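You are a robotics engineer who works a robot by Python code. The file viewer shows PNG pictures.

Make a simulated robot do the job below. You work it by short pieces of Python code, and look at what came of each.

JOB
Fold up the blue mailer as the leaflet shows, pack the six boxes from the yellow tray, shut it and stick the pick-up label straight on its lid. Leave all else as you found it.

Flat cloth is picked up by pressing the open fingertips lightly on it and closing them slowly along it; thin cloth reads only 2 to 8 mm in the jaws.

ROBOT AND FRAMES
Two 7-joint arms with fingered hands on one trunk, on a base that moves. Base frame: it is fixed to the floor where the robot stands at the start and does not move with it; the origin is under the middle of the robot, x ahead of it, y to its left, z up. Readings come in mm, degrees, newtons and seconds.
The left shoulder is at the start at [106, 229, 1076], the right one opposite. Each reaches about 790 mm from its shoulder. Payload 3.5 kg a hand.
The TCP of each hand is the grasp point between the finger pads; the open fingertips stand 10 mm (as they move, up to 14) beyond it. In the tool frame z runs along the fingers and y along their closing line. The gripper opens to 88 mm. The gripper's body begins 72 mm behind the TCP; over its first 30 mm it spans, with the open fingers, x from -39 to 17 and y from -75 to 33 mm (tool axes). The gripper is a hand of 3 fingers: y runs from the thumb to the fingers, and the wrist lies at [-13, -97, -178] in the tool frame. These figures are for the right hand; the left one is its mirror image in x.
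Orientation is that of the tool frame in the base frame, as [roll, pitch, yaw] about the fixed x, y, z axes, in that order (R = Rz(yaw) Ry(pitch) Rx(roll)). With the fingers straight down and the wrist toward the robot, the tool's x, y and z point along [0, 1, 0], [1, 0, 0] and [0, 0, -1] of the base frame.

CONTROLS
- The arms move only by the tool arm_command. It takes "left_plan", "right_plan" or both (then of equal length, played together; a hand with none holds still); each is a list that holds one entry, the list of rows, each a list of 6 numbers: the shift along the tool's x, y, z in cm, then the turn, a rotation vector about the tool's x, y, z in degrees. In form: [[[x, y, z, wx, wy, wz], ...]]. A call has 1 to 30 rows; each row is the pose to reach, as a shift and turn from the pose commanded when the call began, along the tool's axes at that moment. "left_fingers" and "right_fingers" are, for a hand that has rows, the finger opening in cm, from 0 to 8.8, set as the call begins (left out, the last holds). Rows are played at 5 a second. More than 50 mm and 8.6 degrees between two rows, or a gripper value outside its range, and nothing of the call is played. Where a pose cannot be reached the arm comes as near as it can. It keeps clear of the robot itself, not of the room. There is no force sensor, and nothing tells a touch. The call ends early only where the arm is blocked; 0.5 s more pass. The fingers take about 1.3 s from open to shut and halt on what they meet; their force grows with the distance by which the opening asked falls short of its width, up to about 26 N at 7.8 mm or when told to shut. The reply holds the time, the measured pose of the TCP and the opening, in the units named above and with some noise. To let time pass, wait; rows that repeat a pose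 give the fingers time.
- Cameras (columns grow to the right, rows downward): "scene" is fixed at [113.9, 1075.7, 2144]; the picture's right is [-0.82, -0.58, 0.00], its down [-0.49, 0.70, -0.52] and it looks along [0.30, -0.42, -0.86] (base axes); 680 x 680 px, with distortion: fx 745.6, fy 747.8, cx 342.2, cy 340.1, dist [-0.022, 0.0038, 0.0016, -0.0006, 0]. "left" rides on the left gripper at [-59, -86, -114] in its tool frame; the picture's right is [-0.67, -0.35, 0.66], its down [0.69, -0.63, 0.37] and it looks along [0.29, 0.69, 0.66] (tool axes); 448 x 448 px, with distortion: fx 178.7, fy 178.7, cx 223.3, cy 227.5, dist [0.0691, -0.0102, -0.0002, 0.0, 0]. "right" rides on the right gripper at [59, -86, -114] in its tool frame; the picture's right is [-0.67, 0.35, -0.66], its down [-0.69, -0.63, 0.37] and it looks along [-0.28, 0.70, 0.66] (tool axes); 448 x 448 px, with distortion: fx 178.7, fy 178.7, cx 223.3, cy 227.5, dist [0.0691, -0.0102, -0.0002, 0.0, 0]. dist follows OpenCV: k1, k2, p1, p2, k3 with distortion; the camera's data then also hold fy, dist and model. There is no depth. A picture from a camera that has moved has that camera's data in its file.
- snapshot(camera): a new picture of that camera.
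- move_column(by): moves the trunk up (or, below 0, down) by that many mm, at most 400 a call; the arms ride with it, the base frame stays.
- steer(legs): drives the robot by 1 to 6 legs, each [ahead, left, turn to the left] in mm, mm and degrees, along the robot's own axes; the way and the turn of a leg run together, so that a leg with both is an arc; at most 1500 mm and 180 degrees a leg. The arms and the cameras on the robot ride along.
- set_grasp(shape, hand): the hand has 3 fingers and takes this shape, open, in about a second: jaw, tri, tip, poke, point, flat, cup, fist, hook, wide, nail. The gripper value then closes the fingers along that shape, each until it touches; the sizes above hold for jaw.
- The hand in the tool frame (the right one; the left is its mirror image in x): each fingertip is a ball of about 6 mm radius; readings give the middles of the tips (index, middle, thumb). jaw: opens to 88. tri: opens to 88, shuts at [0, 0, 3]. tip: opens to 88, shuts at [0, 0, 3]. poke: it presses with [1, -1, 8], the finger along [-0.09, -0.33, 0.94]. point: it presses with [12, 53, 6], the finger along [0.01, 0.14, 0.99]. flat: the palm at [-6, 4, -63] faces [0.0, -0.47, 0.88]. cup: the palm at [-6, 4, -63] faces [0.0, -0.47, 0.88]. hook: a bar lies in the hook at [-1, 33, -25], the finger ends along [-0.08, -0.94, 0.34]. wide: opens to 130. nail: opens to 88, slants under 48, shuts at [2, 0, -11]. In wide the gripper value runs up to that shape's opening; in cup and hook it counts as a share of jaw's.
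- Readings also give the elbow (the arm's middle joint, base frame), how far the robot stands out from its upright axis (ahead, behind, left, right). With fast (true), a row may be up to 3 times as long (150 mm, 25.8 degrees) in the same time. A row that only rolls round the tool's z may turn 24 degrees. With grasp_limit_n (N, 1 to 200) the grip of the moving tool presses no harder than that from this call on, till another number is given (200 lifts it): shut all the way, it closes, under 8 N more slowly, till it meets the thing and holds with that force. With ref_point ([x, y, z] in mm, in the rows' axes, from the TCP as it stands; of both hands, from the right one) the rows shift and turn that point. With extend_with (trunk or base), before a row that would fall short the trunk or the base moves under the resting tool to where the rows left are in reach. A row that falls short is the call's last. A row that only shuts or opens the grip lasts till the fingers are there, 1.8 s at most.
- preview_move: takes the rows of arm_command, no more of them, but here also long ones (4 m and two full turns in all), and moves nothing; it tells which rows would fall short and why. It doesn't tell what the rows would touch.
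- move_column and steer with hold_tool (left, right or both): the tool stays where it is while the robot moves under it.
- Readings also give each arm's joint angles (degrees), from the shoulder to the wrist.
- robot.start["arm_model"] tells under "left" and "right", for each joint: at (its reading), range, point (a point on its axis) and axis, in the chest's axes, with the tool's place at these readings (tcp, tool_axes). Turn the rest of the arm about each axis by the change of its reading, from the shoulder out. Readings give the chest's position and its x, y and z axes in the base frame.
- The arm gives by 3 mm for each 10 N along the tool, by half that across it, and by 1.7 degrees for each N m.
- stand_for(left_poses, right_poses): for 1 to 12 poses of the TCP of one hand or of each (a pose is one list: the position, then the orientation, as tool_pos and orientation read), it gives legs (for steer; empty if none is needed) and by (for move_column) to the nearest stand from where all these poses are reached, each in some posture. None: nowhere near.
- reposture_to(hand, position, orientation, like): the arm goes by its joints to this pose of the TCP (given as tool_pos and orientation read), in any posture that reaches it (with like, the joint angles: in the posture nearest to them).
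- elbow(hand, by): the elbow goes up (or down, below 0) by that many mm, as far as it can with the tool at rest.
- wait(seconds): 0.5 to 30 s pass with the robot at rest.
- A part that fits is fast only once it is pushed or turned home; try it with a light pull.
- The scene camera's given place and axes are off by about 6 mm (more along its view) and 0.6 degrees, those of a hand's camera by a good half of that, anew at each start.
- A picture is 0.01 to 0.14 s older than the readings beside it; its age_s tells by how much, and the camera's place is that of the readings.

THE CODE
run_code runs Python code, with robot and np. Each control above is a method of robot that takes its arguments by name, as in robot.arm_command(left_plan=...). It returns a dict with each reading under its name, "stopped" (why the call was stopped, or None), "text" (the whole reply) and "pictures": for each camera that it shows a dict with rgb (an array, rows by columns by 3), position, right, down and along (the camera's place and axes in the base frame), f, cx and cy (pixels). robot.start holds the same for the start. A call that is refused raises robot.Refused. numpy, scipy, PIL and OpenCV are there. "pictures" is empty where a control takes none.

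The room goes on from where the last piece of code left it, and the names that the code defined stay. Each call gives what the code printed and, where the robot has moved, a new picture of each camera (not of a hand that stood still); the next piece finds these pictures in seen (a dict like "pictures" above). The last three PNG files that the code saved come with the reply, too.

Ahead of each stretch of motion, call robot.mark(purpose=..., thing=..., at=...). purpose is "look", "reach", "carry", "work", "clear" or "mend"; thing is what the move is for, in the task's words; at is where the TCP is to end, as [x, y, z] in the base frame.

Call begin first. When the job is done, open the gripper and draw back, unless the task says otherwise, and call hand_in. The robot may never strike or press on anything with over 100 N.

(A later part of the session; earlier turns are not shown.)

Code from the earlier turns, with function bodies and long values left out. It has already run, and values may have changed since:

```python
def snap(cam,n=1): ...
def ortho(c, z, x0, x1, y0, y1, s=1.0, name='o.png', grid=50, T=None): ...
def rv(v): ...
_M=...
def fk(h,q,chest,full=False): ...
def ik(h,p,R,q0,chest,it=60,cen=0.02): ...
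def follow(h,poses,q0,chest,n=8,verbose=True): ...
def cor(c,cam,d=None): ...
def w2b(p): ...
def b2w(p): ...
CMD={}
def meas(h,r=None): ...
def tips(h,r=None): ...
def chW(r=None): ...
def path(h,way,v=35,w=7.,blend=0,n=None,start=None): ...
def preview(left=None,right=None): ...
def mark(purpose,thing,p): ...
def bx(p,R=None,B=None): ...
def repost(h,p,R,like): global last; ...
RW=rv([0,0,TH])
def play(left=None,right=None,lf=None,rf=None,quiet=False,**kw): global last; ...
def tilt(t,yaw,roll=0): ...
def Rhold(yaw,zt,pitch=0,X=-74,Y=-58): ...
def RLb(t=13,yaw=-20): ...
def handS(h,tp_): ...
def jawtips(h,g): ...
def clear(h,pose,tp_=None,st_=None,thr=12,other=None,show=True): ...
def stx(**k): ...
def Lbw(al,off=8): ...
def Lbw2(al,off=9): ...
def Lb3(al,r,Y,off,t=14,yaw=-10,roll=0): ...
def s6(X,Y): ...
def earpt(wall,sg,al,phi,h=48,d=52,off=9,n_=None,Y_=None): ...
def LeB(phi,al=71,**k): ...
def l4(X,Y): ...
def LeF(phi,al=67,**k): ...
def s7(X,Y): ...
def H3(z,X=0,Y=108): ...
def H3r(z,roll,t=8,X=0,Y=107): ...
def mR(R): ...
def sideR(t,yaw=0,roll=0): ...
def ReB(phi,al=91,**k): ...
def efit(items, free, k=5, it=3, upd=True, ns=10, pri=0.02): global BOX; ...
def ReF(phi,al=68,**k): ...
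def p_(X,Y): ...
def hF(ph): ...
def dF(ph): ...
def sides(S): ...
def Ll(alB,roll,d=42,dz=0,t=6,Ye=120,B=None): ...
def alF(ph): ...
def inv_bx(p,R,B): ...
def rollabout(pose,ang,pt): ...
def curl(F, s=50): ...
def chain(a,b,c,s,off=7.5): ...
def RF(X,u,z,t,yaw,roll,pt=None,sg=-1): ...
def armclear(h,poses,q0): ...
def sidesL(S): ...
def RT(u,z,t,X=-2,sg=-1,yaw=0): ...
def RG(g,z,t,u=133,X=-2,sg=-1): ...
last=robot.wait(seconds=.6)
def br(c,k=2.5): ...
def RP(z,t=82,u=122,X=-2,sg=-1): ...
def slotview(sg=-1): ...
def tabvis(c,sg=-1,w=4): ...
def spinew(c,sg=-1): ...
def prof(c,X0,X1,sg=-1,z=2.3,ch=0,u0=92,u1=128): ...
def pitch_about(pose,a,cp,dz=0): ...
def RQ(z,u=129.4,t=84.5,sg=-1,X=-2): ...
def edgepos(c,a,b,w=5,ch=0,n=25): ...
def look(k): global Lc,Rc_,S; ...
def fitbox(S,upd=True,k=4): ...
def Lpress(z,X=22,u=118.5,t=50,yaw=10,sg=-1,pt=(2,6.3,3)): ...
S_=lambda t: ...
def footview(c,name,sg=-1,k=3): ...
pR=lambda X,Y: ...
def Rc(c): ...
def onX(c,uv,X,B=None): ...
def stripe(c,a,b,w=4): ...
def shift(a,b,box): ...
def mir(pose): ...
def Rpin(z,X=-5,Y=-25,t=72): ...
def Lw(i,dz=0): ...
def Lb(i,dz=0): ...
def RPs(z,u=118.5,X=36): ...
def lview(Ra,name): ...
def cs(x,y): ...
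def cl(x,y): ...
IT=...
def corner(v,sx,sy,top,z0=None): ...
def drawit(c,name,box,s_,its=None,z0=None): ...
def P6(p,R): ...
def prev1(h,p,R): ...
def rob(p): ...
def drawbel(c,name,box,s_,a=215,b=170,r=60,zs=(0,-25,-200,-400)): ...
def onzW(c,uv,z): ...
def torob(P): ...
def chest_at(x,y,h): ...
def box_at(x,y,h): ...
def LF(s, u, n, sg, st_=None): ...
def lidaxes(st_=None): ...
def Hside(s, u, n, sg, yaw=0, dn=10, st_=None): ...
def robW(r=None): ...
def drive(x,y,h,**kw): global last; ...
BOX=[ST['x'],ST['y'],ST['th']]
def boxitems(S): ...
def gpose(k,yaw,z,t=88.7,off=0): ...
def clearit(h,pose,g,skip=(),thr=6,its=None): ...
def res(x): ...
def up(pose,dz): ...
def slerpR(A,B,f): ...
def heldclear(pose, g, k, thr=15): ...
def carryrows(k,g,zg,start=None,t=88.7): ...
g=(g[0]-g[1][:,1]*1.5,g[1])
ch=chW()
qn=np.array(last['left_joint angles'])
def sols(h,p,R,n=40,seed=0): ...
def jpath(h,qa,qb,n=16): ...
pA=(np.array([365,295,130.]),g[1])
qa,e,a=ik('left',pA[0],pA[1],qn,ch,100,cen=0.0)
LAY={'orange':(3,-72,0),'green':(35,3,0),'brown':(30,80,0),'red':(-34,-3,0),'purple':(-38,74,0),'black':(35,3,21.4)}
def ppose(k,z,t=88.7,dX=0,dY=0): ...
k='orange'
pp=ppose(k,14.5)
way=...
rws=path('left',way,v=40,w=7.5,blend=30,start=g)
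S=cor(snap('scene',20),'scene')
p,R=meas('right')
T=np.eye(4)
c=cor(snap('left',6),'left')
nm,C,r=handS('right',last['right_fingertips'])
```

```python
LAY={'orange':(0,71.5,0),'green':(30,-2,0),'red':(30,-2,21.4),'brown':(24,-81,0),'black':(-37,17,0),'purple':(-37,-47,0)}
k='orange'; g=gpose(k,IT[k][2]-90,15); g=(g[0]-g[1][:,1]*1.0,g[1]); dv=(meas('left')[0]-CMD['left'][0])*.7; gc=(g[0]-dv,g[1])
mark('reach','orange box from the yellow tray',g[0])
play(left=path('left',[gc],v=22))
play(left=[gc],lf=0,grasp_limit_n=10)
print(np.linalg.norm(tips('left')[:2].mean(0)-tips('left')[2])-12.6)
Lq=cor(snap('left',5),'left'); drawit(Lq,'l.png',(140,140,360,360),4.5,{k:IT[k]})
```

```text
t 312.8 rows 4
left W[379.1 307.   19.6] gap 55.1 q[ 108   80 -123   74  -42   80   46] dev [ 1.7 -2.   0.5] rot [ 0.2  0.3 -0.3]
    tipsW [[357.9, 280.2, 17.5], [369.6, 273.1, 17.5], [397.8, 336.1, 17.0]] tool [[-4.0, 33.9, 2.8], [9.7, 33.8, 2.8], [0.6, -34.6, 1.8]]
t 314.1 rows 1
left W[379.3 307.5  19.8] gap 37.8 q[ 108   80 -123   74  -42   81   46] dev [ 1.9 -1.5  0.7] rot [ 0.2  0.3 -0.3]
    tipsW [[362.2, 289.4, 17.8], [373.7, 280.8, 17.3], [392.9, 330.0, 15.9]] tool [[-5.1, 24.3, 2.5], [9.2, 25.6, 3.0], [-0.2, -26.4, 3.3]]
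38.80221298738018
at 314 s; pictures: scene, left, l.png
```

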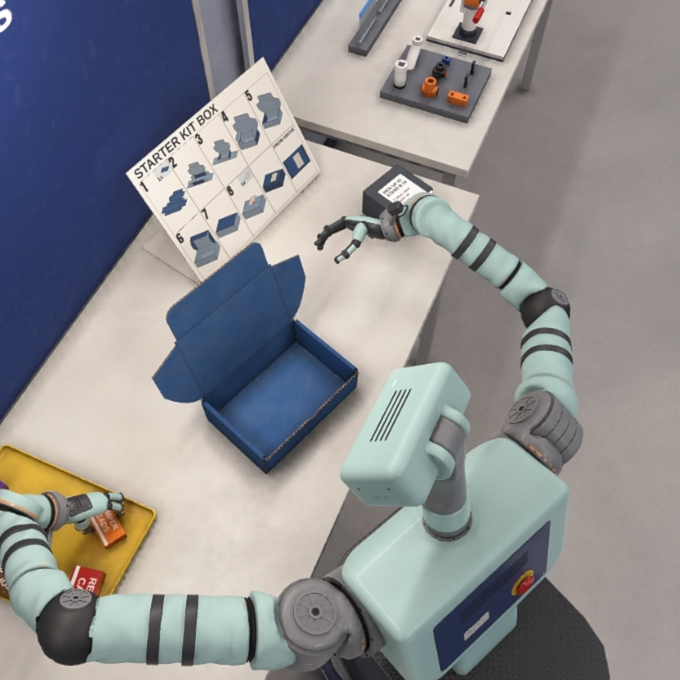

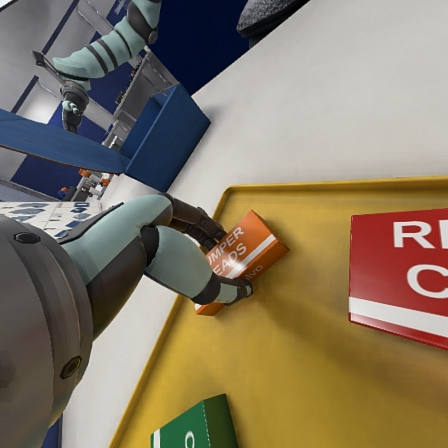

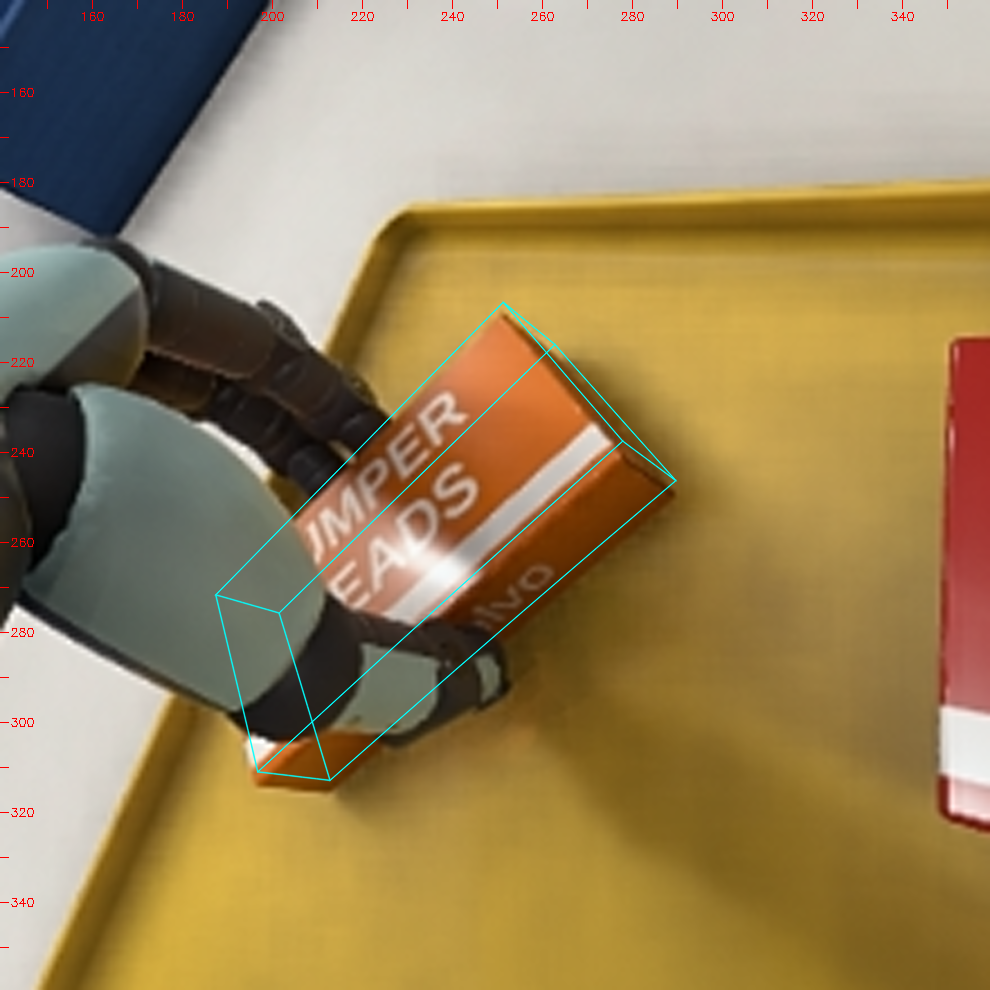

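```python
zt=meas('left')[0][2]; gm=meas('left'); pp=ppose(k,zt-3-1.2)
way=[up(CMD['left'],40),(np.array([305,205,116.]),slerpR(g[1],pp[1],.5)),(bx([0,125,118]),pp[1]),up(pp,84),up(pp,40),pp]
rws=path('left',way,v=38,w=7.5,blend=26); rws=rws[:-1]+[up(pp,3),pp]
for i,b in enumerate(rws): print(i,b[0].round(),clear('left',b,41,thr=7,show=False),heldclear(b,gm,k))
preview(left=rws)
mark('carry','orange box from the yellow tray',pp[0])
play(left=rws)
Lq=cor(snap('left',5),'left'); S=cor(snap('scene',5),'scene')
def lay(k): X,Y,z0=LAY[k]; c=bx([X,Y,0]); return [c[0],c[1],BOX[2]+(0 if k in('orange','brown') else 90),*IT[k][3:6],2.7+z0]
drawit(br(Lq,1.5),'l.png',(100,100,400,400),3.5,{k:lay(k)})
```

```text
0 [377. 309.  37.]  {}
1 [370. 298.  65.]  {}
2 [351. 271.  80.]  {}
3 [332. 244.  95.]  {}
4 [313. 217. 110.]  {}
5 [294. 187. 116.]  {}
6 [276. 156. 117.]  {}
7 [257. 124. 117.]  {}
8 [239.  93. 118.]  {}
9 [224.  61. 112.]  {}
10 [213.  31.  96.]  {}
11 [212.  29.  60.] thb-iL 3, thb-sL 4 {}
12 [212.  29.  31.] thb-iL 1, thb-sL 4 {}
13 [212.  29.  21.] thb-iL 1, thb-sL 5 {}
14 [212.  29.  18.] thb-iL 1, thb-sL 5 {}
every row is in reach
t 318.0 rows 15
left W[211.8  30.1  19.4] gap 35.5 q[ 122   55 -122  106  -40   22  122] dev [-0.6  0.7  1.1] rot [ 0.2  0.  -0.1]
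    tipsW [[199.3, 9.4, 16.9], [212.7, 5.0, 17.4], [221.7, 53.7, 16.3]] tool [[-5.0, 23.6, 2.9], [9.1, 23.3, 2.4], [1.5, -25.6, 2.6]]
at 318 s; pictures: scene, left, l.png
```

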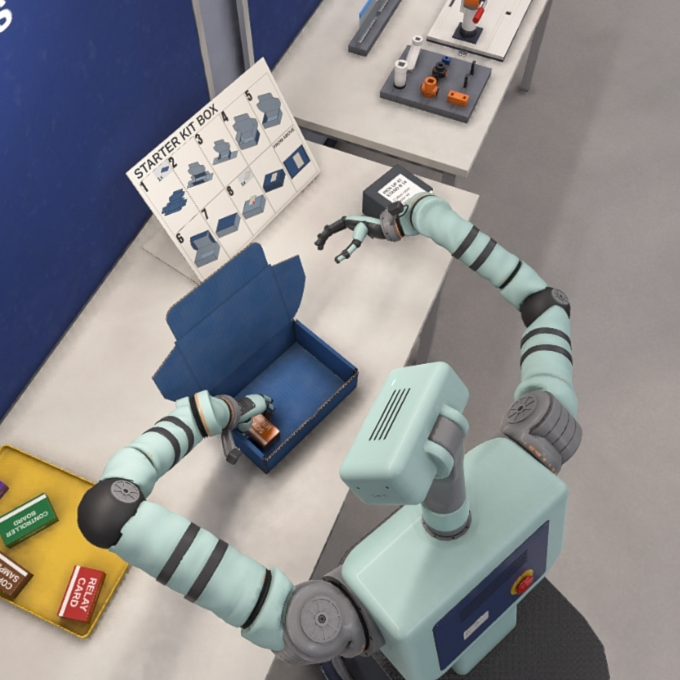

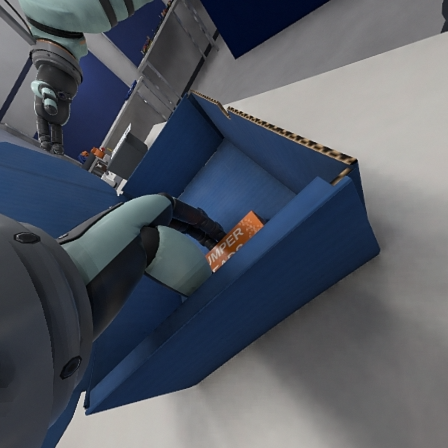

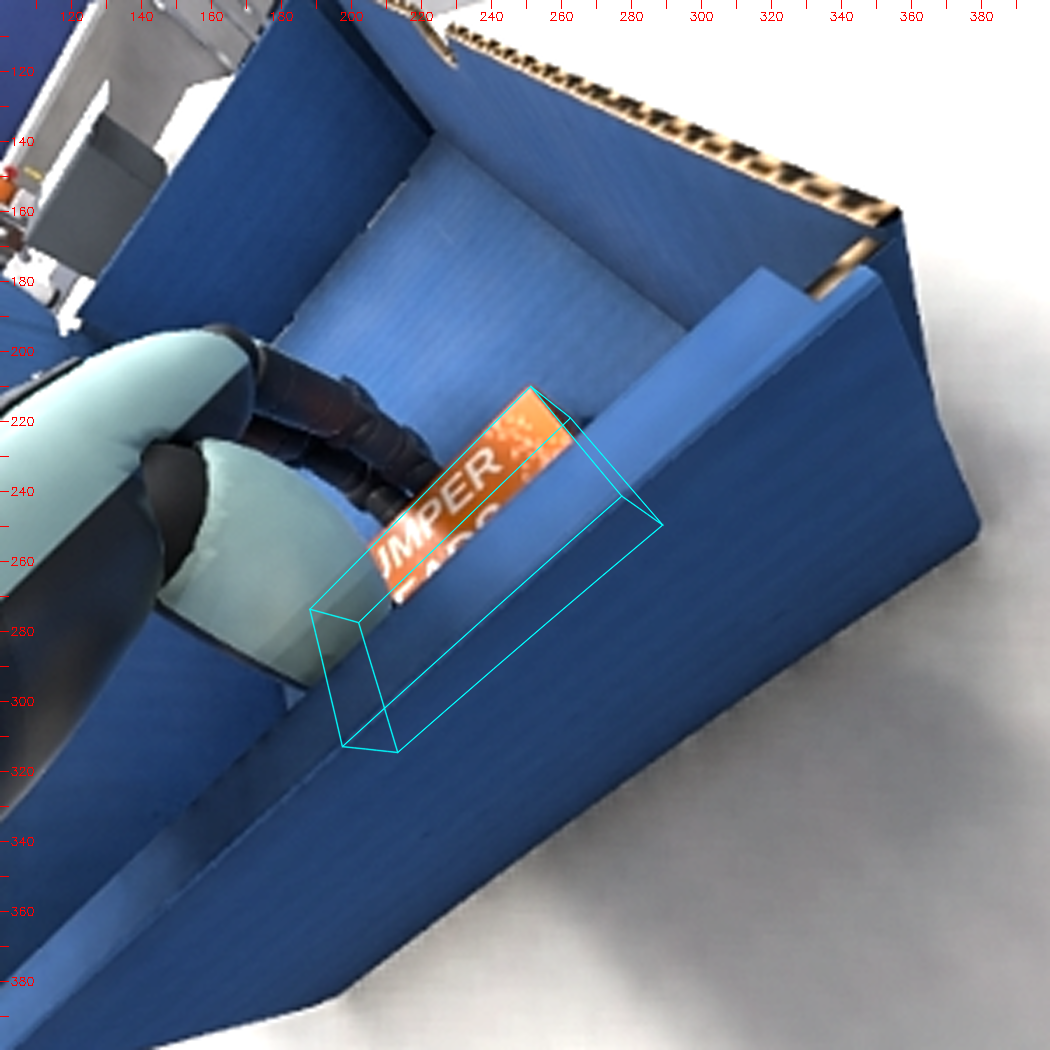

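```python
qn=np.array(last['left_joint angles']); ch=chW(); pl,Rl=CMD['left']
gg=gpose('green',IT['green'][2]-90,15.5); hovG=up(gg,65)
Qg=sols('left',*hovG,n=60); Qg=Qg[Qg[:,5]<0]; Qg=Qg[np.argsort(Qg[:,0])]
for q in Qg[::max(1,len(Qg)//8)]: print(q.round(),fk('left',q,ch,True)[2][3].round())
for nm,pA in(('above',up((pl,Rl),95)),('out',(bx([-20,190,120]),Rl))):
    qa=qn.copy()
    for b in path('left',[up((pl,Rl),95),pA]): qa,e,a=ik('left',b[0],b[1],qa,ch,40,cen=0.0)
    print(nm,pA[0].round(),qa.round())
    for like in([110,70,-110,80,130,-30,-10],[60,78,-50,82,105,-48,15],[35,78,-20,82,90,-60,24]):
        q,e,a=ik('left',*hovG,np.array(like,float),ch,100,cen=0.0); P=jpath('left',qa,q,12)
        print('  ',q.round(),'elb',fk('left',q,ch,True)[2][3].round(),[tuple(p.round().astype(int).tolist()) for p,R in P[1::2]],'tilt %.0f'%max(np.degrees(np.arccos(-R[2,2])) for p,R in P))
        print('      ',[s for s in (clear('left',b,70,thr=30,show=False) for b in P) if s][:3])
```

```text
[-60. 134.  49.  66. 150. -37. -12.] [170. 507. 347.]
[-60. 134.  49.  66. 150. -37. -12.] [170. 507. 348.]
[ 47.  62.   5.  76.  90. -94.  20.] [183. 516. 146.]
[  49.   53.   16.   76.   83. -105.   19.] [188. 483. 118.]
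[  54.   42.   30.   76.   74. -117.   16.] [195. 432.  97.]
[ 61.  88. -44.  77. 110. -60.  14.] [175. 557. 260.]
[  82.   19.   75.   78.   23. -125.  -19.] [215. 274. 152.]
[  99.   18.   98.   78.   -8. -110.  -43.] [219. 239. 227.]
above [212.  29. 113.] [ 134.   60. -120.  107.  -39.   34.  122.]
   [ 113.   91. -117.   77.  131.  -38.   -1.] elb [178. 532. 343.] [(242, 13, 133), (337, 13, 167), (444, 73, 175), (517, 176, 151), (534, 284, 112), (509, 362, 83)] tilt 32
       ['thbT-sL 28, thbT-iL 29', 'midT-lid 10, mid-lid 11, idxT-lid 23, idx-lid 24, thbT-lid 27, thbT-dL 28, thb-lid 29, thb-dL 29', 'mid-tuck -8, idx-lid -7, mid-lid -7, thb-dL -7, thbT-dL -4, palm-lid -2, palm-tuck -1, idx-tuck 3, palm-dL 3, mid-dL 6, idxT-lid 8, thbT-lid 12, thb-lid 14, idx-dL 15, midT-lid 20']
   [ 63.  89. -47.  77. 111. -59.  14.] elb [175. 556. 265.] [(232, -6, 137), (324, -27, 183), (443, 31, 192), (526, 146, 157), (542, 268, 109), (509, 362, 83)] tilt 41
       ['thbT-sL 28, thbT-iL 29', 'midT-lid 18, mid-lid 19', 'mid-tuck -8, idx-lid -7, thb-lid -7, idx-tuck -5, thbT-lid -4, palm-tuck 1, mid-lid 2, idxT-lid 2, thb-dL 8, palm-lid 10, midT-lid 14, thb-tuck 18, idxT-tuck 19, palm-dL 20, thbT-dL 21, midT-tuck 22, flange-dL 26']
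   [ 50.  79. -20.  76. 102. -73.  18.] elb [177. 552. 213.] [(226, -18, 142), (313, -55, 204), (439, 0, 222), (530, 120, 182), (548, 253, 121), (509, 362, 83)] tilt 47
       ['thbT-sL 28, thbT-iL 29', 'midT-lid 25, mid-lid 27', 'mid-tuck -7, idx-tuck -6, idxT-lid -6, thbT-lid -6, thb-lid -6, idx-lid -5, idxT-tuck -3, mid-lid 5, midT-tuck 6, midT-lid 6, palm-tuck 10, thb-tuck 17, palm-lid 29']
out [234. 147. 120.] [ 133.   83. -122.  116.  -49.   46.  112.]
   [ 113.   91. -117.   77.  131.  -38.   -1.] elb [178. 532. 343.] [(258, 123, 139), (344, 105, 174), (447, 145, 184), (518, 228, 160), (534, 312, 117), (509, 362, 83)] tilt 35
       ['mid-dL -6, midT-dL -6, idxT-dL 4, idx-dL 6', 'idx-dL 28, idxT-dL 30']
   [ 63.  89. -47.  77. 111. -59.  14.] elb [175. 556. 265.] [(259, 108, 144), (348, 74, 195), (457, 112, 215), (534, 201, 186), (548, 296, 129), (509, 362, 83)] tilt 44
       ['idxT-dL -2, midT-dL -1, mid-dL -1, idx-dL 0, idxT-lid 3, idx-lid 5, thbT-dL 7, midT-lid 8, mid-lid 8, thb-dL 10, idx-tuck 13, mid-tuck 14, idxT-tuck 15, midT-tuck 15']
   [ 50.  79. -20.  76. 102. -73.  18.] elb [177. 552. 213.] [(259, 97, 149), (345, 46, 215), (457, 78, 248), (540, 172, 216), (555, 278, 145), (509, 362, 83)] tilt 50
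       ['mid-tuck -6, thbT-dL -4, midT-tuck -3, thb-dL -1, idxT-tuck -1, idxT-lid 1, idx-tuck 2, idx-lid 5, midT-lid 6, mid-lid 9, idxT-dL 16, midT-dL 17, idx-dL 18, mid-dL 19', 'idx-tuck 24, thb-dL 28']
at 318 s; pictures: none, as the robot has not moved
```

```python
hovG=up(gg,80)
for pA in((np.array([320,300,112.]),tilt(88.7,-70)),(np.array([360,330,105.]),tilt(88.7,-55)),(np.array([420,350,100.]),tilt(88.7,-45))):
    qa=qn.copy(); rws=path('left',[up((pl,Rl),95),(bx([-12,190,122]),slerpR(Rl,pA[1],.4)),pA],v=40,w=8,blend=26)
    for b in rws: qa,e,a=ik('left',b[0],b[1],qa,ch,40,cen=0.0)
    print(pA[0].round(),qa.round(),len(rws)); preview(left=rws)
    for like in([110,85,-110,80,130,-38,0],[85,90,-80,80,120,-45,8]):
        q,e,a=ik('left',*hovG,np.array(like,float),ch,100,cen=0.0); P=jpath('left',qa,q,12)
        print('  ',q.round(),'elb',fk('left',q,ch,True)[2][3].round(),[tuple(p.round().astype(int).tolist()) for p,R in P[1::2]],'tilt %.0f'%max(np.degrees(np.arccos(-R[2,2])) for p,R in P))
        print('      ',[s for s in (clear('left',b,70,thr=60,show=False) for b in P) if s][:2])
```

```text
[320. 300. 112.] [ 142.  111. -133.  116.  -76.   49.  140.] 11
every row is in reach
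   [ 111.   92. -112.   77.  129.  -42.    2.] elb [175. 536. 342.] [(337, 274, 134), (402, 250, 183), (484, 274, 209), (541, 327, 191), (545, 367, 141), (509, 362, 98)] tilt 39
       []
   [ 88.  93. -80.  78. 120. -50.   9.] elb [174. 549. 310.] [(342, 273, 139), (412, 248, 198), (495, 271, 232), (551, 324, 214), (554, 364, 155), (509, 362, 98)] tilt 42
       []
[360. 330. 105.] [ 146.  112. -140.  111.  -84.   46.  156.] 12
every row is in reach
   [ 111.   92. -112.   77.  129.  -42.    2.] elb [175. 536. 342.] [(373, 305, 126), (428, 279, 177), (501, 299, 207), (549, 346, 192), (549, 378, 143), (509, 362, 98)] tilt 38
       []
   [ 88.  93. -80.  78. 120. -50.   9.] elb [174. 549. 310.] [(378, 304, 132), (439, 276, 193), (512, 296, 231), (560, 343, 216), (558, 374, 156), (509, 362, 98)] tilt 42
       []
[420. 350. 100.] [ 144.  103. -145.   99.  -74.   38.  158.] 14
every row is in reach
   [ 111.   92. -112.   77.  129.  -42.    2.] elb [175. 536. 342.] [(434, 324, 120), (483, 301, 167), (538, 321, 192), (566, 361, 177), (553, 383, 134), (509, 362, 98)] tilt 35
       []
   [ 88.  93. -80.  78. 120. -50.   9.] elb [174. 549. 310.] [(438, 320, 125), (492, 293, 179), (547, 312, 210), (576, 354, 193), (561, 378, 142), (509, 362, 98)] tilt 39
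       []
at 318 s; pictures: scene
```

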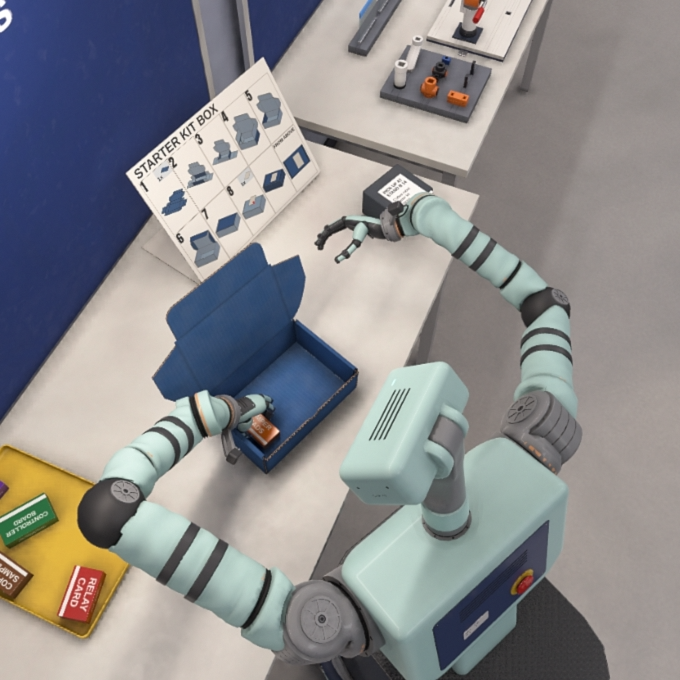

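```python
pA=(np.array([320,300,112.]),tilt(88.7,-70)); eY=rv([0,0,BOX[2]])@np.array([0,1.,0])
rws=[(pl,Rl)]+path('left',[up((pl-eY*.5,Rl),98),(bx([-12,190,122]),slerpR(Rl,pA[1],.4)),pA],v=40,w=8,blend=22)
mark('reach','green box from the yellow tray',gg[0])
play(left=rws,lf=46)
repost('left',*hovG,[111,92,-112,77,129,-42,2])
S=cor(snap('scene',6),'scene'); Lq=cor(snap('left',8),'left'); LB=Lq
drawit(Lq,'l.png',(0,0,448,448),2.5)
efit(boxitems(S)[:-1]+[(S,'oL',(-78,125),(75,125),-1.5)],['x','y','th','lid'],k=4)
drawit(br(S,1.3),'s.png',(180,300,380,490),4.5,{'orange':lay('orange')})
```

```text
t 321.7 rows 12
left W[322.4 298.5 113.6] gap 46.1 q[ 130  110 -122  116  -75   49  140] dev [ 2.4 -1.5  1.6] rot [-0.   0.1 -0.6]
    tipsW [[327.4, 269.7, 110.8], [340.1, 274.1, 111.1], [311.9, 326.5, 109.7]] tool [[-4.9, 28.7, 3.4], [8.6, 28.8, 3.1], [-0.6, -30.0, 3.2]]
stopped None t 325.9
left W[509.7 362.3  97.6] gap 46.1 q[ 105   93 -104   78  126  -43    5] dev [ 0.4 -0.2 -0.9] rot [-0.2  0.1  0.2]
    tipsW [[531.1, 342.1, 95.0], [538.5, 353.6, 95.1], [484.3, 378.2, 93.7]] tool [[-5.0, 28.9, 3.2], [8.6, 28.8, 3.1], [-0.6, -30.0, 3.2]]
{'x': np.float64(189.9), 'y': np.float64(-38.5), 'th': np.float64(-19.2), 'lid': np.float64(-9.0)} res [-0.1 -0.6 -0.   0.5  0.5 -0.2  0.  -0.3]
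at 326 s; pictures: scene, left, l.png, s.png
```

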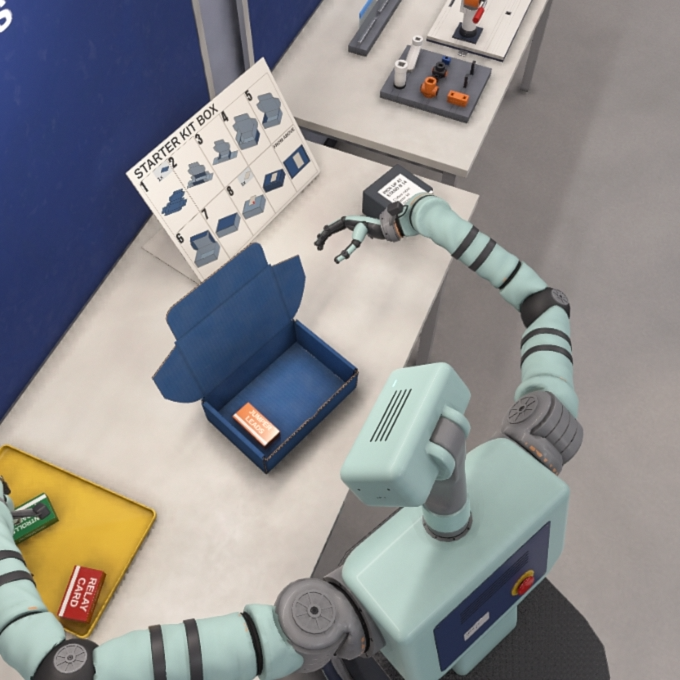

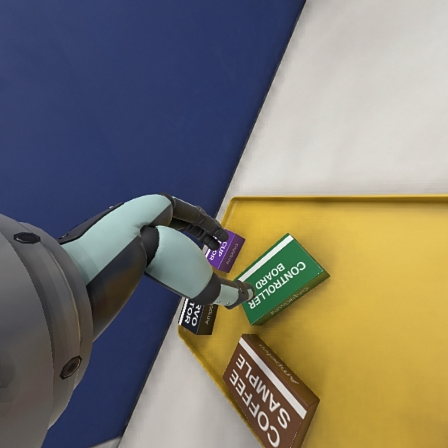

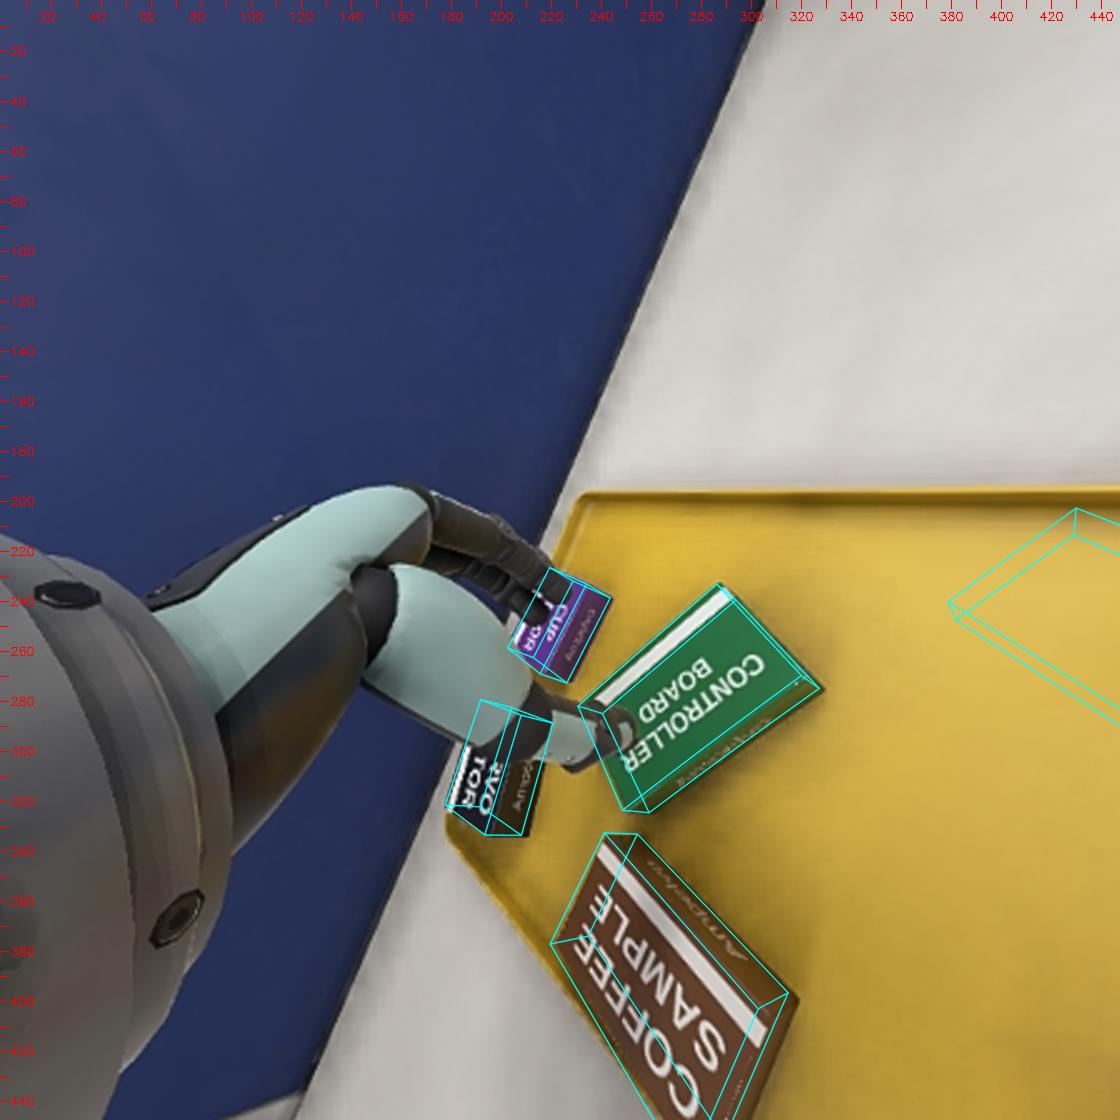

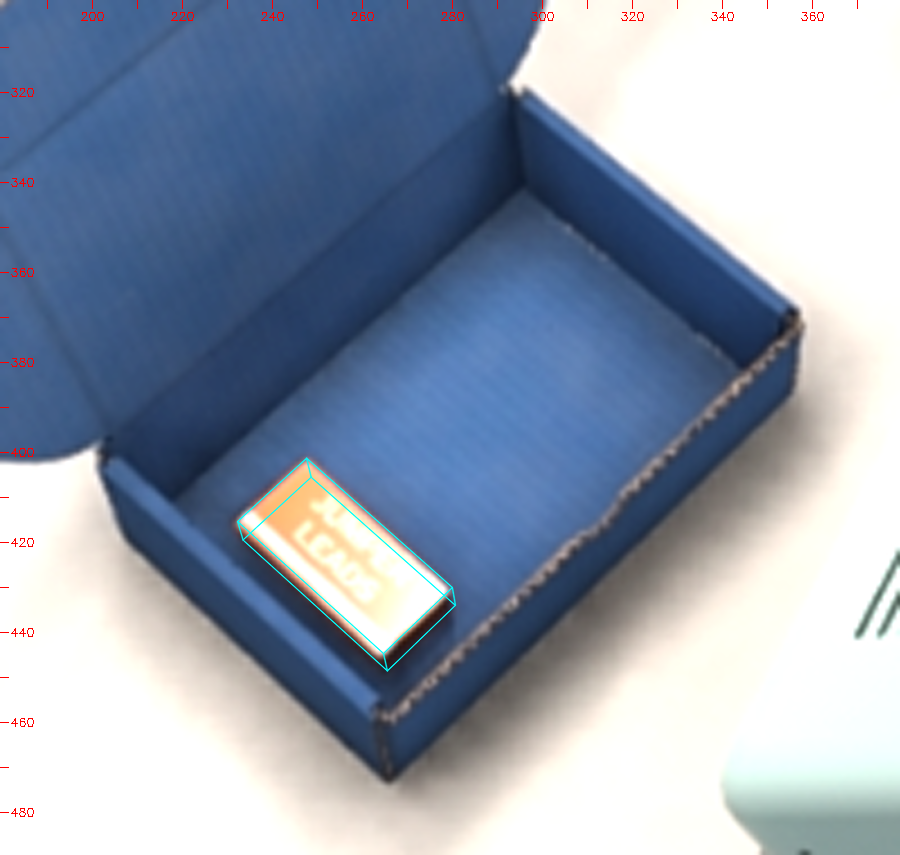

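```python
PLACED={'orange':lay('orange')}
def carryrows(pp,start,k):
    hz=max(116,pp[0][2]+60)
    mid=bx([-22,205,hz+4]); a=start[0]
    way=[up(start,42),(mid*.5+np.r_[a[:2],hz+4]*.5,slerpR(start[1],pp[1],.5)),(mid,slerpR(start[1],pp[1],.85))]
    top=np.r_[pp[0][:2],hz]; near=top+(mid-top)/np.linalg.norm(mid-top)*30
    way+=[(near,pp[1]),(top-[0,0,14],pp[1]),up(pp,35),pp]
    r=path('left',way,v=42,w=7.5,blend=24,start=start); return r[:-1]+[up(pp,2.5),pp]
k='green'; g=gpose(k,IT[k][2]-90,15.5); pp=ppose(k,15.5-1)
rws=carryrows(pp,g,k)
preview(left=[g]+rws)
print(clearit('left',g,68,skip=('orange',),thr=12))
for i,b in enumerate(rws): print(i,b[0].round(),clear('left',b,54,thr=12,show=False,other=('right',CMD['right'])),heldclear(b,g,k))
print(clear('left',pp,60,thr=6,show=False),clearit('left',pp,60,its=PLACED,thr=15))
o=follow('left',[(str(i),*b) for i,b in enumerate([g]+rws[::4]+[pp])],np.array(last['left_joint angles']),chW())
```

```text
every row is in reach
{'green': 'midT 8'}
0 [509. 362.  39.]  {}
1 [494. 351.  67.]  {}
2 [463. 328.  81.]  {}
3 [432. 305.  94.]  {}
4 [400. 282. 108.]  {}
5 [368. 259. 119.]  {}
6 [335. 234. 120.]  {}
7 [302. 210. 120.]  {}
8 [268. 186. 120.]  {}
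9 [238. 158. 120.]  {}
10 [233. 117. 119.]  {}
11 [229.  76. 118.]  {}
12 [225.  35. 118.]  {}
13 [221.  -6. 117.]  {}
14 [218. -44. 104.]  {}
15 [217. -51.  65.] idx-lid 9, idx-back 9, mid-lid 10, mid-back 10 {}
16 [217. -51.  32.] idx-back 5, mid-back 7, idx-lid 9, mid-lid 10 {}
17 [217. -51.  20.] idx-back 4, mid-back 6, thbT-base 8, idxT-base 9, midT-base 9, thbT-table 11, idxT-table 11, midT-table 11 {}
18 [217. -51.  17.] idx-back 4, mid-back 5, thbT-base 6, idxT-base 6, midT-base 6, thbT-table 8, idxT-table 9, midT-table 9, thb-base 10, idx-base 11, mid-base 11, midT-back 12, idxT-back 12 {}
idx-back 3, mid-back 4, thbT-base 6 {}
  0        [ 44.  73. -19.  75.  95. -66.  14.] err 0.0 0.0 [172. 549. 180.]
  1        [ 43.  68.  -7.  75.  91. -77.  16.] err 0.0 0.0 [172. 539. 161.]
  2        [ 47.  88. -23. 111.  91. -76.  60.] err 0.0 0.0 [158. 578. 253.]
  3        [  72.   81.  -44.  136.   93. -105.  110.] err 0.0 0.0 [201. 521. 265.]
  4        [ 115.   54.  -88.  121.   95. -100.  134.] err 0.0 0.0 [232. 345. 354.]
  5        [  98.   33.  -80.  102.   82. -108.  135.] err 0.0 0.0 [228. 260. 244.]
  6        [  92.   31.  -75.  101.   79. -112.  134.] err 0.0 0.0 [225. 263. 212.]
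at 326 s; pictures: scene
```

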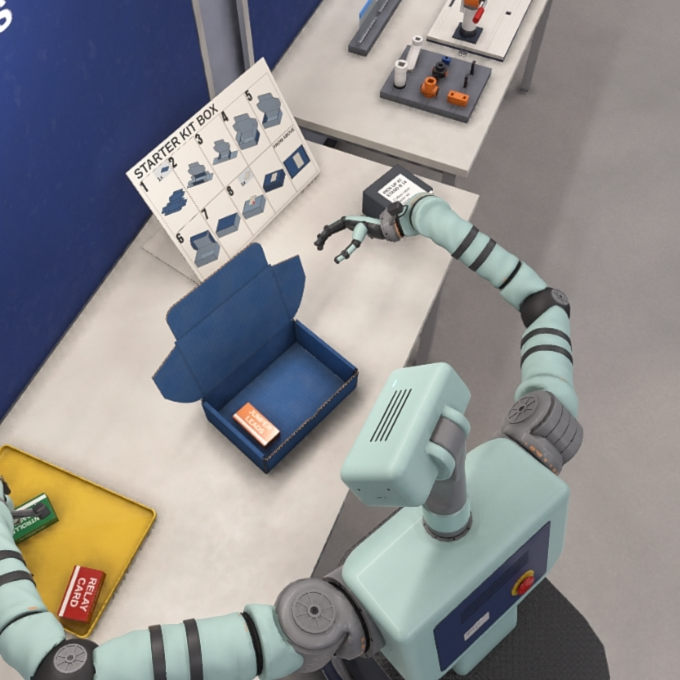

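```python
def carryrows(pp,start,k):
    hz=max(116,pp[0][2]+60)
    mid=bx([8,200,hz+4]); a=start[0]
    way=[up(start,42),(mid*.5+np.r_[a[:2],hz+4]*.5,slerpR(start[1],pp[1],.5)),(mid,slerpR(start[1],pp[1],.85))]
    top=np.r_[pp[0][:2],hz]; near=top+(mid-top)/np.linalg.norm(mid-top)*30
    way+=[(near,pp[1]),(top-[0,0,14],pp[1]),up(pp,35),pp]
    r=path('left',way,v=42,w=7.5,blend=24,start=start); return r[:-1]+[up(pp,2.5),pp]
def width(h='left'): t=tips(h); return np.linalg.norm(t[:2].mean(0)-t[2])-12.6
def pick(k,g,op,lim=10):
    dv=(meas('left')[0]-CMD['left'][0])*.6; dv[2]=.5; gc=(g[0]-dv,g[1])
    mark('reach',k+' box from the yellow tray',g[0])
    r=path('left',[gc],v=26); play(left=r,lf=op,quiet=True)
    play(left=[gc],lf=0,grasp_limit_n=lim); print('width',round(width(),1))
def carry(k,t=88.7):
    gm=meas('left'); pp=ppose(k,gm[0][2]-3-1.2,t); rws=carryrows(pp,CMD['left'],k)
    bad=[(i,clear('left',b,IT[k][4],thr=3,show=False),heldclear(b,gm,k,8)) for i,b in enumerate(rws)]; print([b for b in bad if b[1] or b[2]])
    assert 'every row' in preview(left=rws)
    mark('carry',k+' box from the yellow tray',pp[0]); play(left=rws); return pp
pick(k,g,68)
LC=cor(snap('left',8),'left')
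assert 46<width()<57
pp=carry(k)
Lq=cor(snap('left',5),'left'); drawit(br(Lq,1.5),'l.png',(100,100,448,448),3.0,{k:lay(k),**PLACED})
drawit(LC,'a.png',(130,150,330,350),5.5)
```

```text
t 328.6 rows 1
left W[510.7 363.7  17.3] gap 52.8 q[  96   88 -106   76  126  -30   -2] dev [ 1.6  1.1 -0.7] rot [-0.2  0.1  0.2]
    tipsW [[532.1, 343.7, 14.9], [540.9, 354.4, 13.9], [481.0, 383.2, 13.4]] tool [[-4.9, 28.8, 3.0], [8.9, 30.2, 4.0], [0.0, -35.6, 3.0]]
width 52.5
[]
every row is in reach
t 332.8 rows 19
left W[216.8 -52.3  15.7] gap 50.0 q[ 122   31 -109  102   84  -79  139] dev [-0.4 -1.1 -0.1] rot [-0.2  0.2 -0.2]
    tipsW [[242.4, -66.6, 13.3], [246.6, -53.3, 13.0], [183.3, -40.5, 11.9]] tool [[-4.9, 28.8, 3.0], [9.0, 28.4, 3.2], [0.0, -35.6, 3.0]]
at 333 s; pictures: scene, left, l.png, a.png
```

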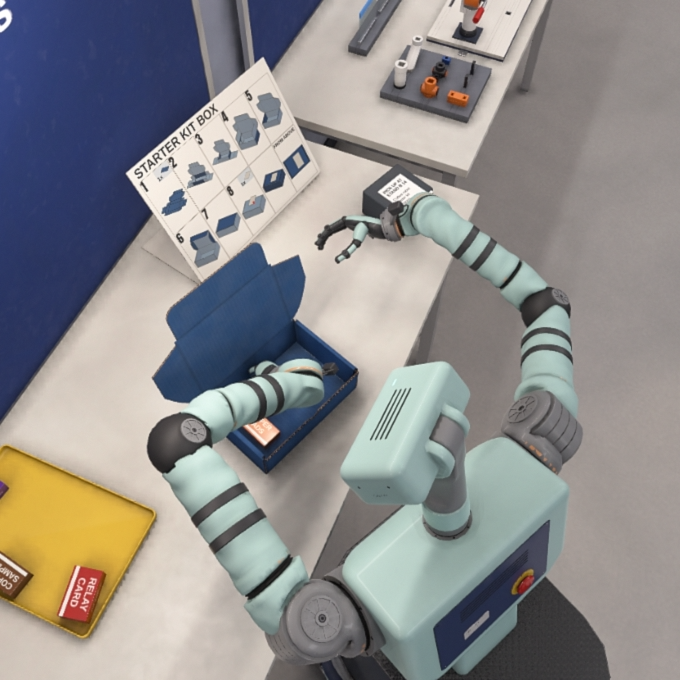

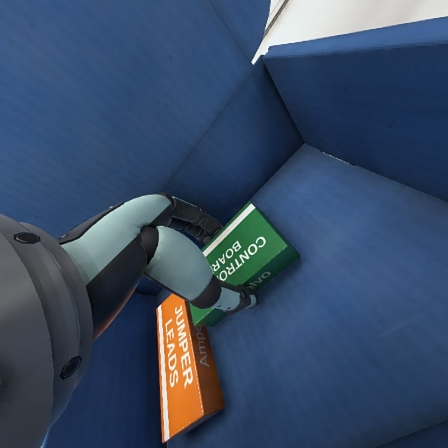

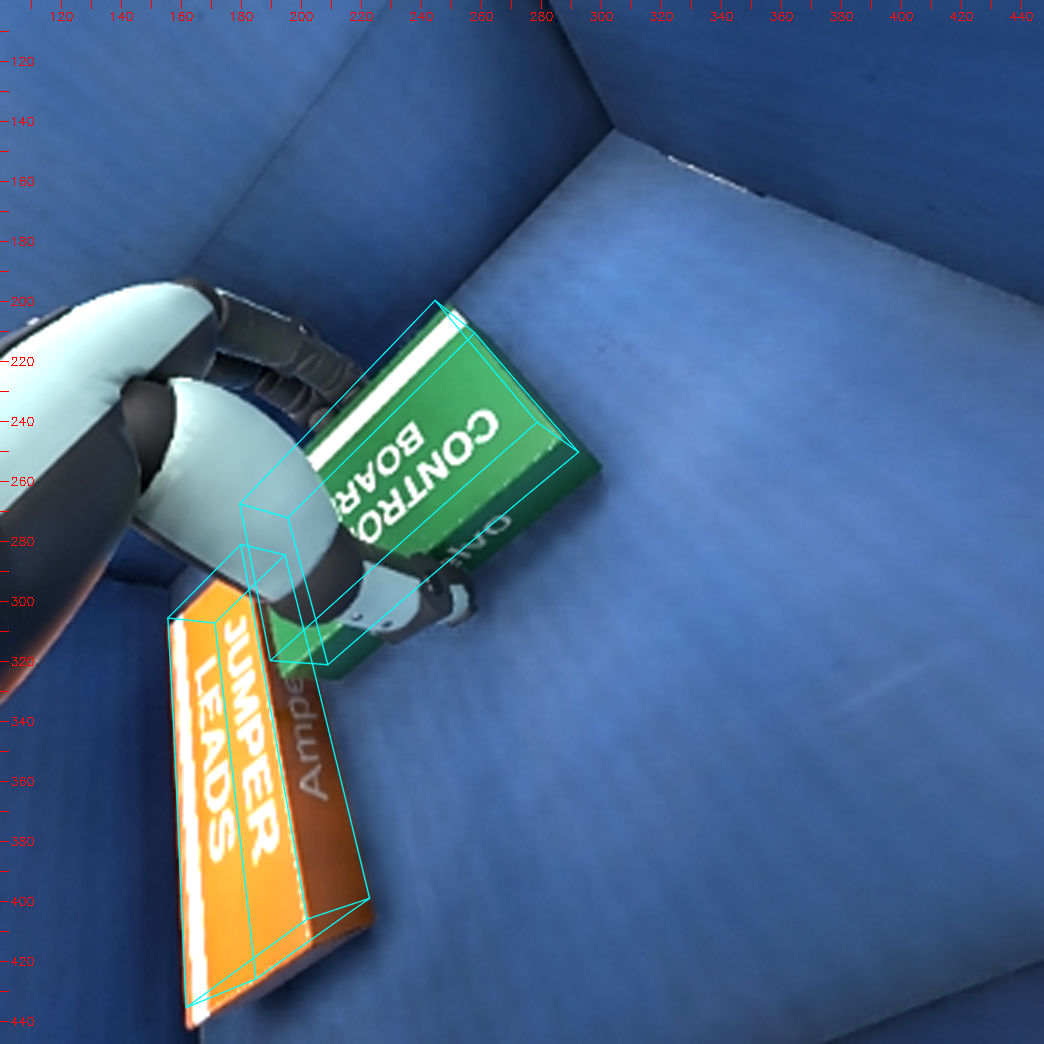

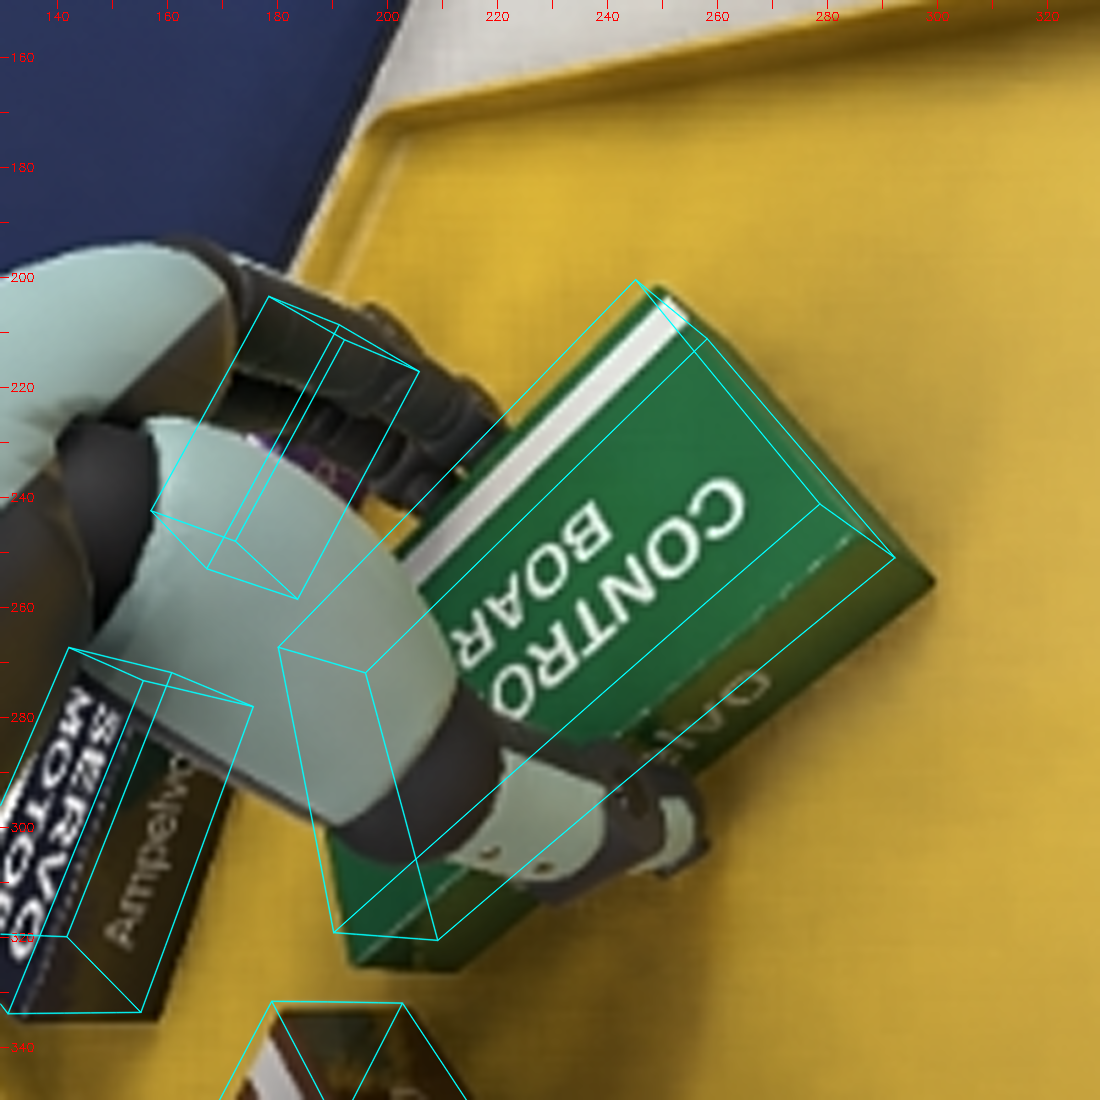

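```python
eX=rv([0,0,BOX[2]])@np.array([1.,0,0]); pl,Rl=CMD['left']
mark('carry','green box from the yellow tray',pl+eX*3)
play(left=[(pl+eX*3+[0,0,.5],Rl)],quiet=True)
LAY['green']=(29,-2,0); LAY['red']=(29,-2,21.4); PLACED['green']=lay('green')
def backrows(nxt,start,shift=np.zeros(3),hov=52):
    hz=max(114,start[0][2]+62); mid=bx([8,200,hz+2]); top=np.r_[(start[0]+shift)[:2],hz]; h_=up(nxt,hov)
    way=[(start[0]+shift+[0,0,4],start[1]),(top-[0,0,6],start[1]),(top+(mid-top)/np.linalg.norm(mid-top)*30,start[1]),(mid,slerpR(start[1],nxt[1],.3)),(mid*.3+np.r_[h_[0][:2],hz]*.7,slerpR(start[1],nxt[1],.85)),h_]
    return path('left',way,v=44,w=7.5,blend=22,start=start)
gb=gpose('brown',IT['brown'][2],17.5)
st=CMD['left']; rws=[(st[0]-eX*2.5,st[1])]+backrows(gb,(st[0]-eX*2.5,st[1]))
print([(i,s) for i,s in enumerate(clear('left',b,58,thr=4,show=False) for b in rws) if s])
assert 'every row' in preview(left=rws+[gb])
mark('reach','brown box from the yellow tray',gb[0]); play(left=rws,lf=58)
S=cor(snap('scene',6),'scene'); LD=cor(snap('left',8),'left')
efit(boxitems(S)[:-1]+[(S,'oL',(-78,125),(75,125),-1.5)],['x','y','th','lid'],k=4)
drawit(LD,'l.png',(100,130,400,400),3.8,{k:IT[k] for k in('brown','black','purple','red')})
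drawit(br(S,1.2),'s.png',(180,300,380,490),4.5,PLACED)
```

```text
[(0, 'idx-back 3')]
every row is in reach
t 338.7 rows 18
left W[484.1 459.3  72.6] gap 58.9 q[ 111  104 -117   88   99  -39   41] dev [-1.   2.4  0.1] rot [-0.  -0.  -0.1]
    tipsW [[517.6, 449.5, 69.8], [520.0, 462.3, 70.2], [448.2, 464.9, 68.3]] tool [[-4.5, 34.6, 3.5], [8.5, 35.0, 3.1], [-0.1, -36.4, 3.4]]
{'x': np.float64(192.2), 'y': np.float64(-39.1), 'th': np.float64(-19.1), 'lid': np.float64(-9.0)} res [-0.2 -0.5 -0.1  0.5  0.5 -0.3 -0.  -0.4]
at 339 s; pictures: scene, left, l.png, s.png
```

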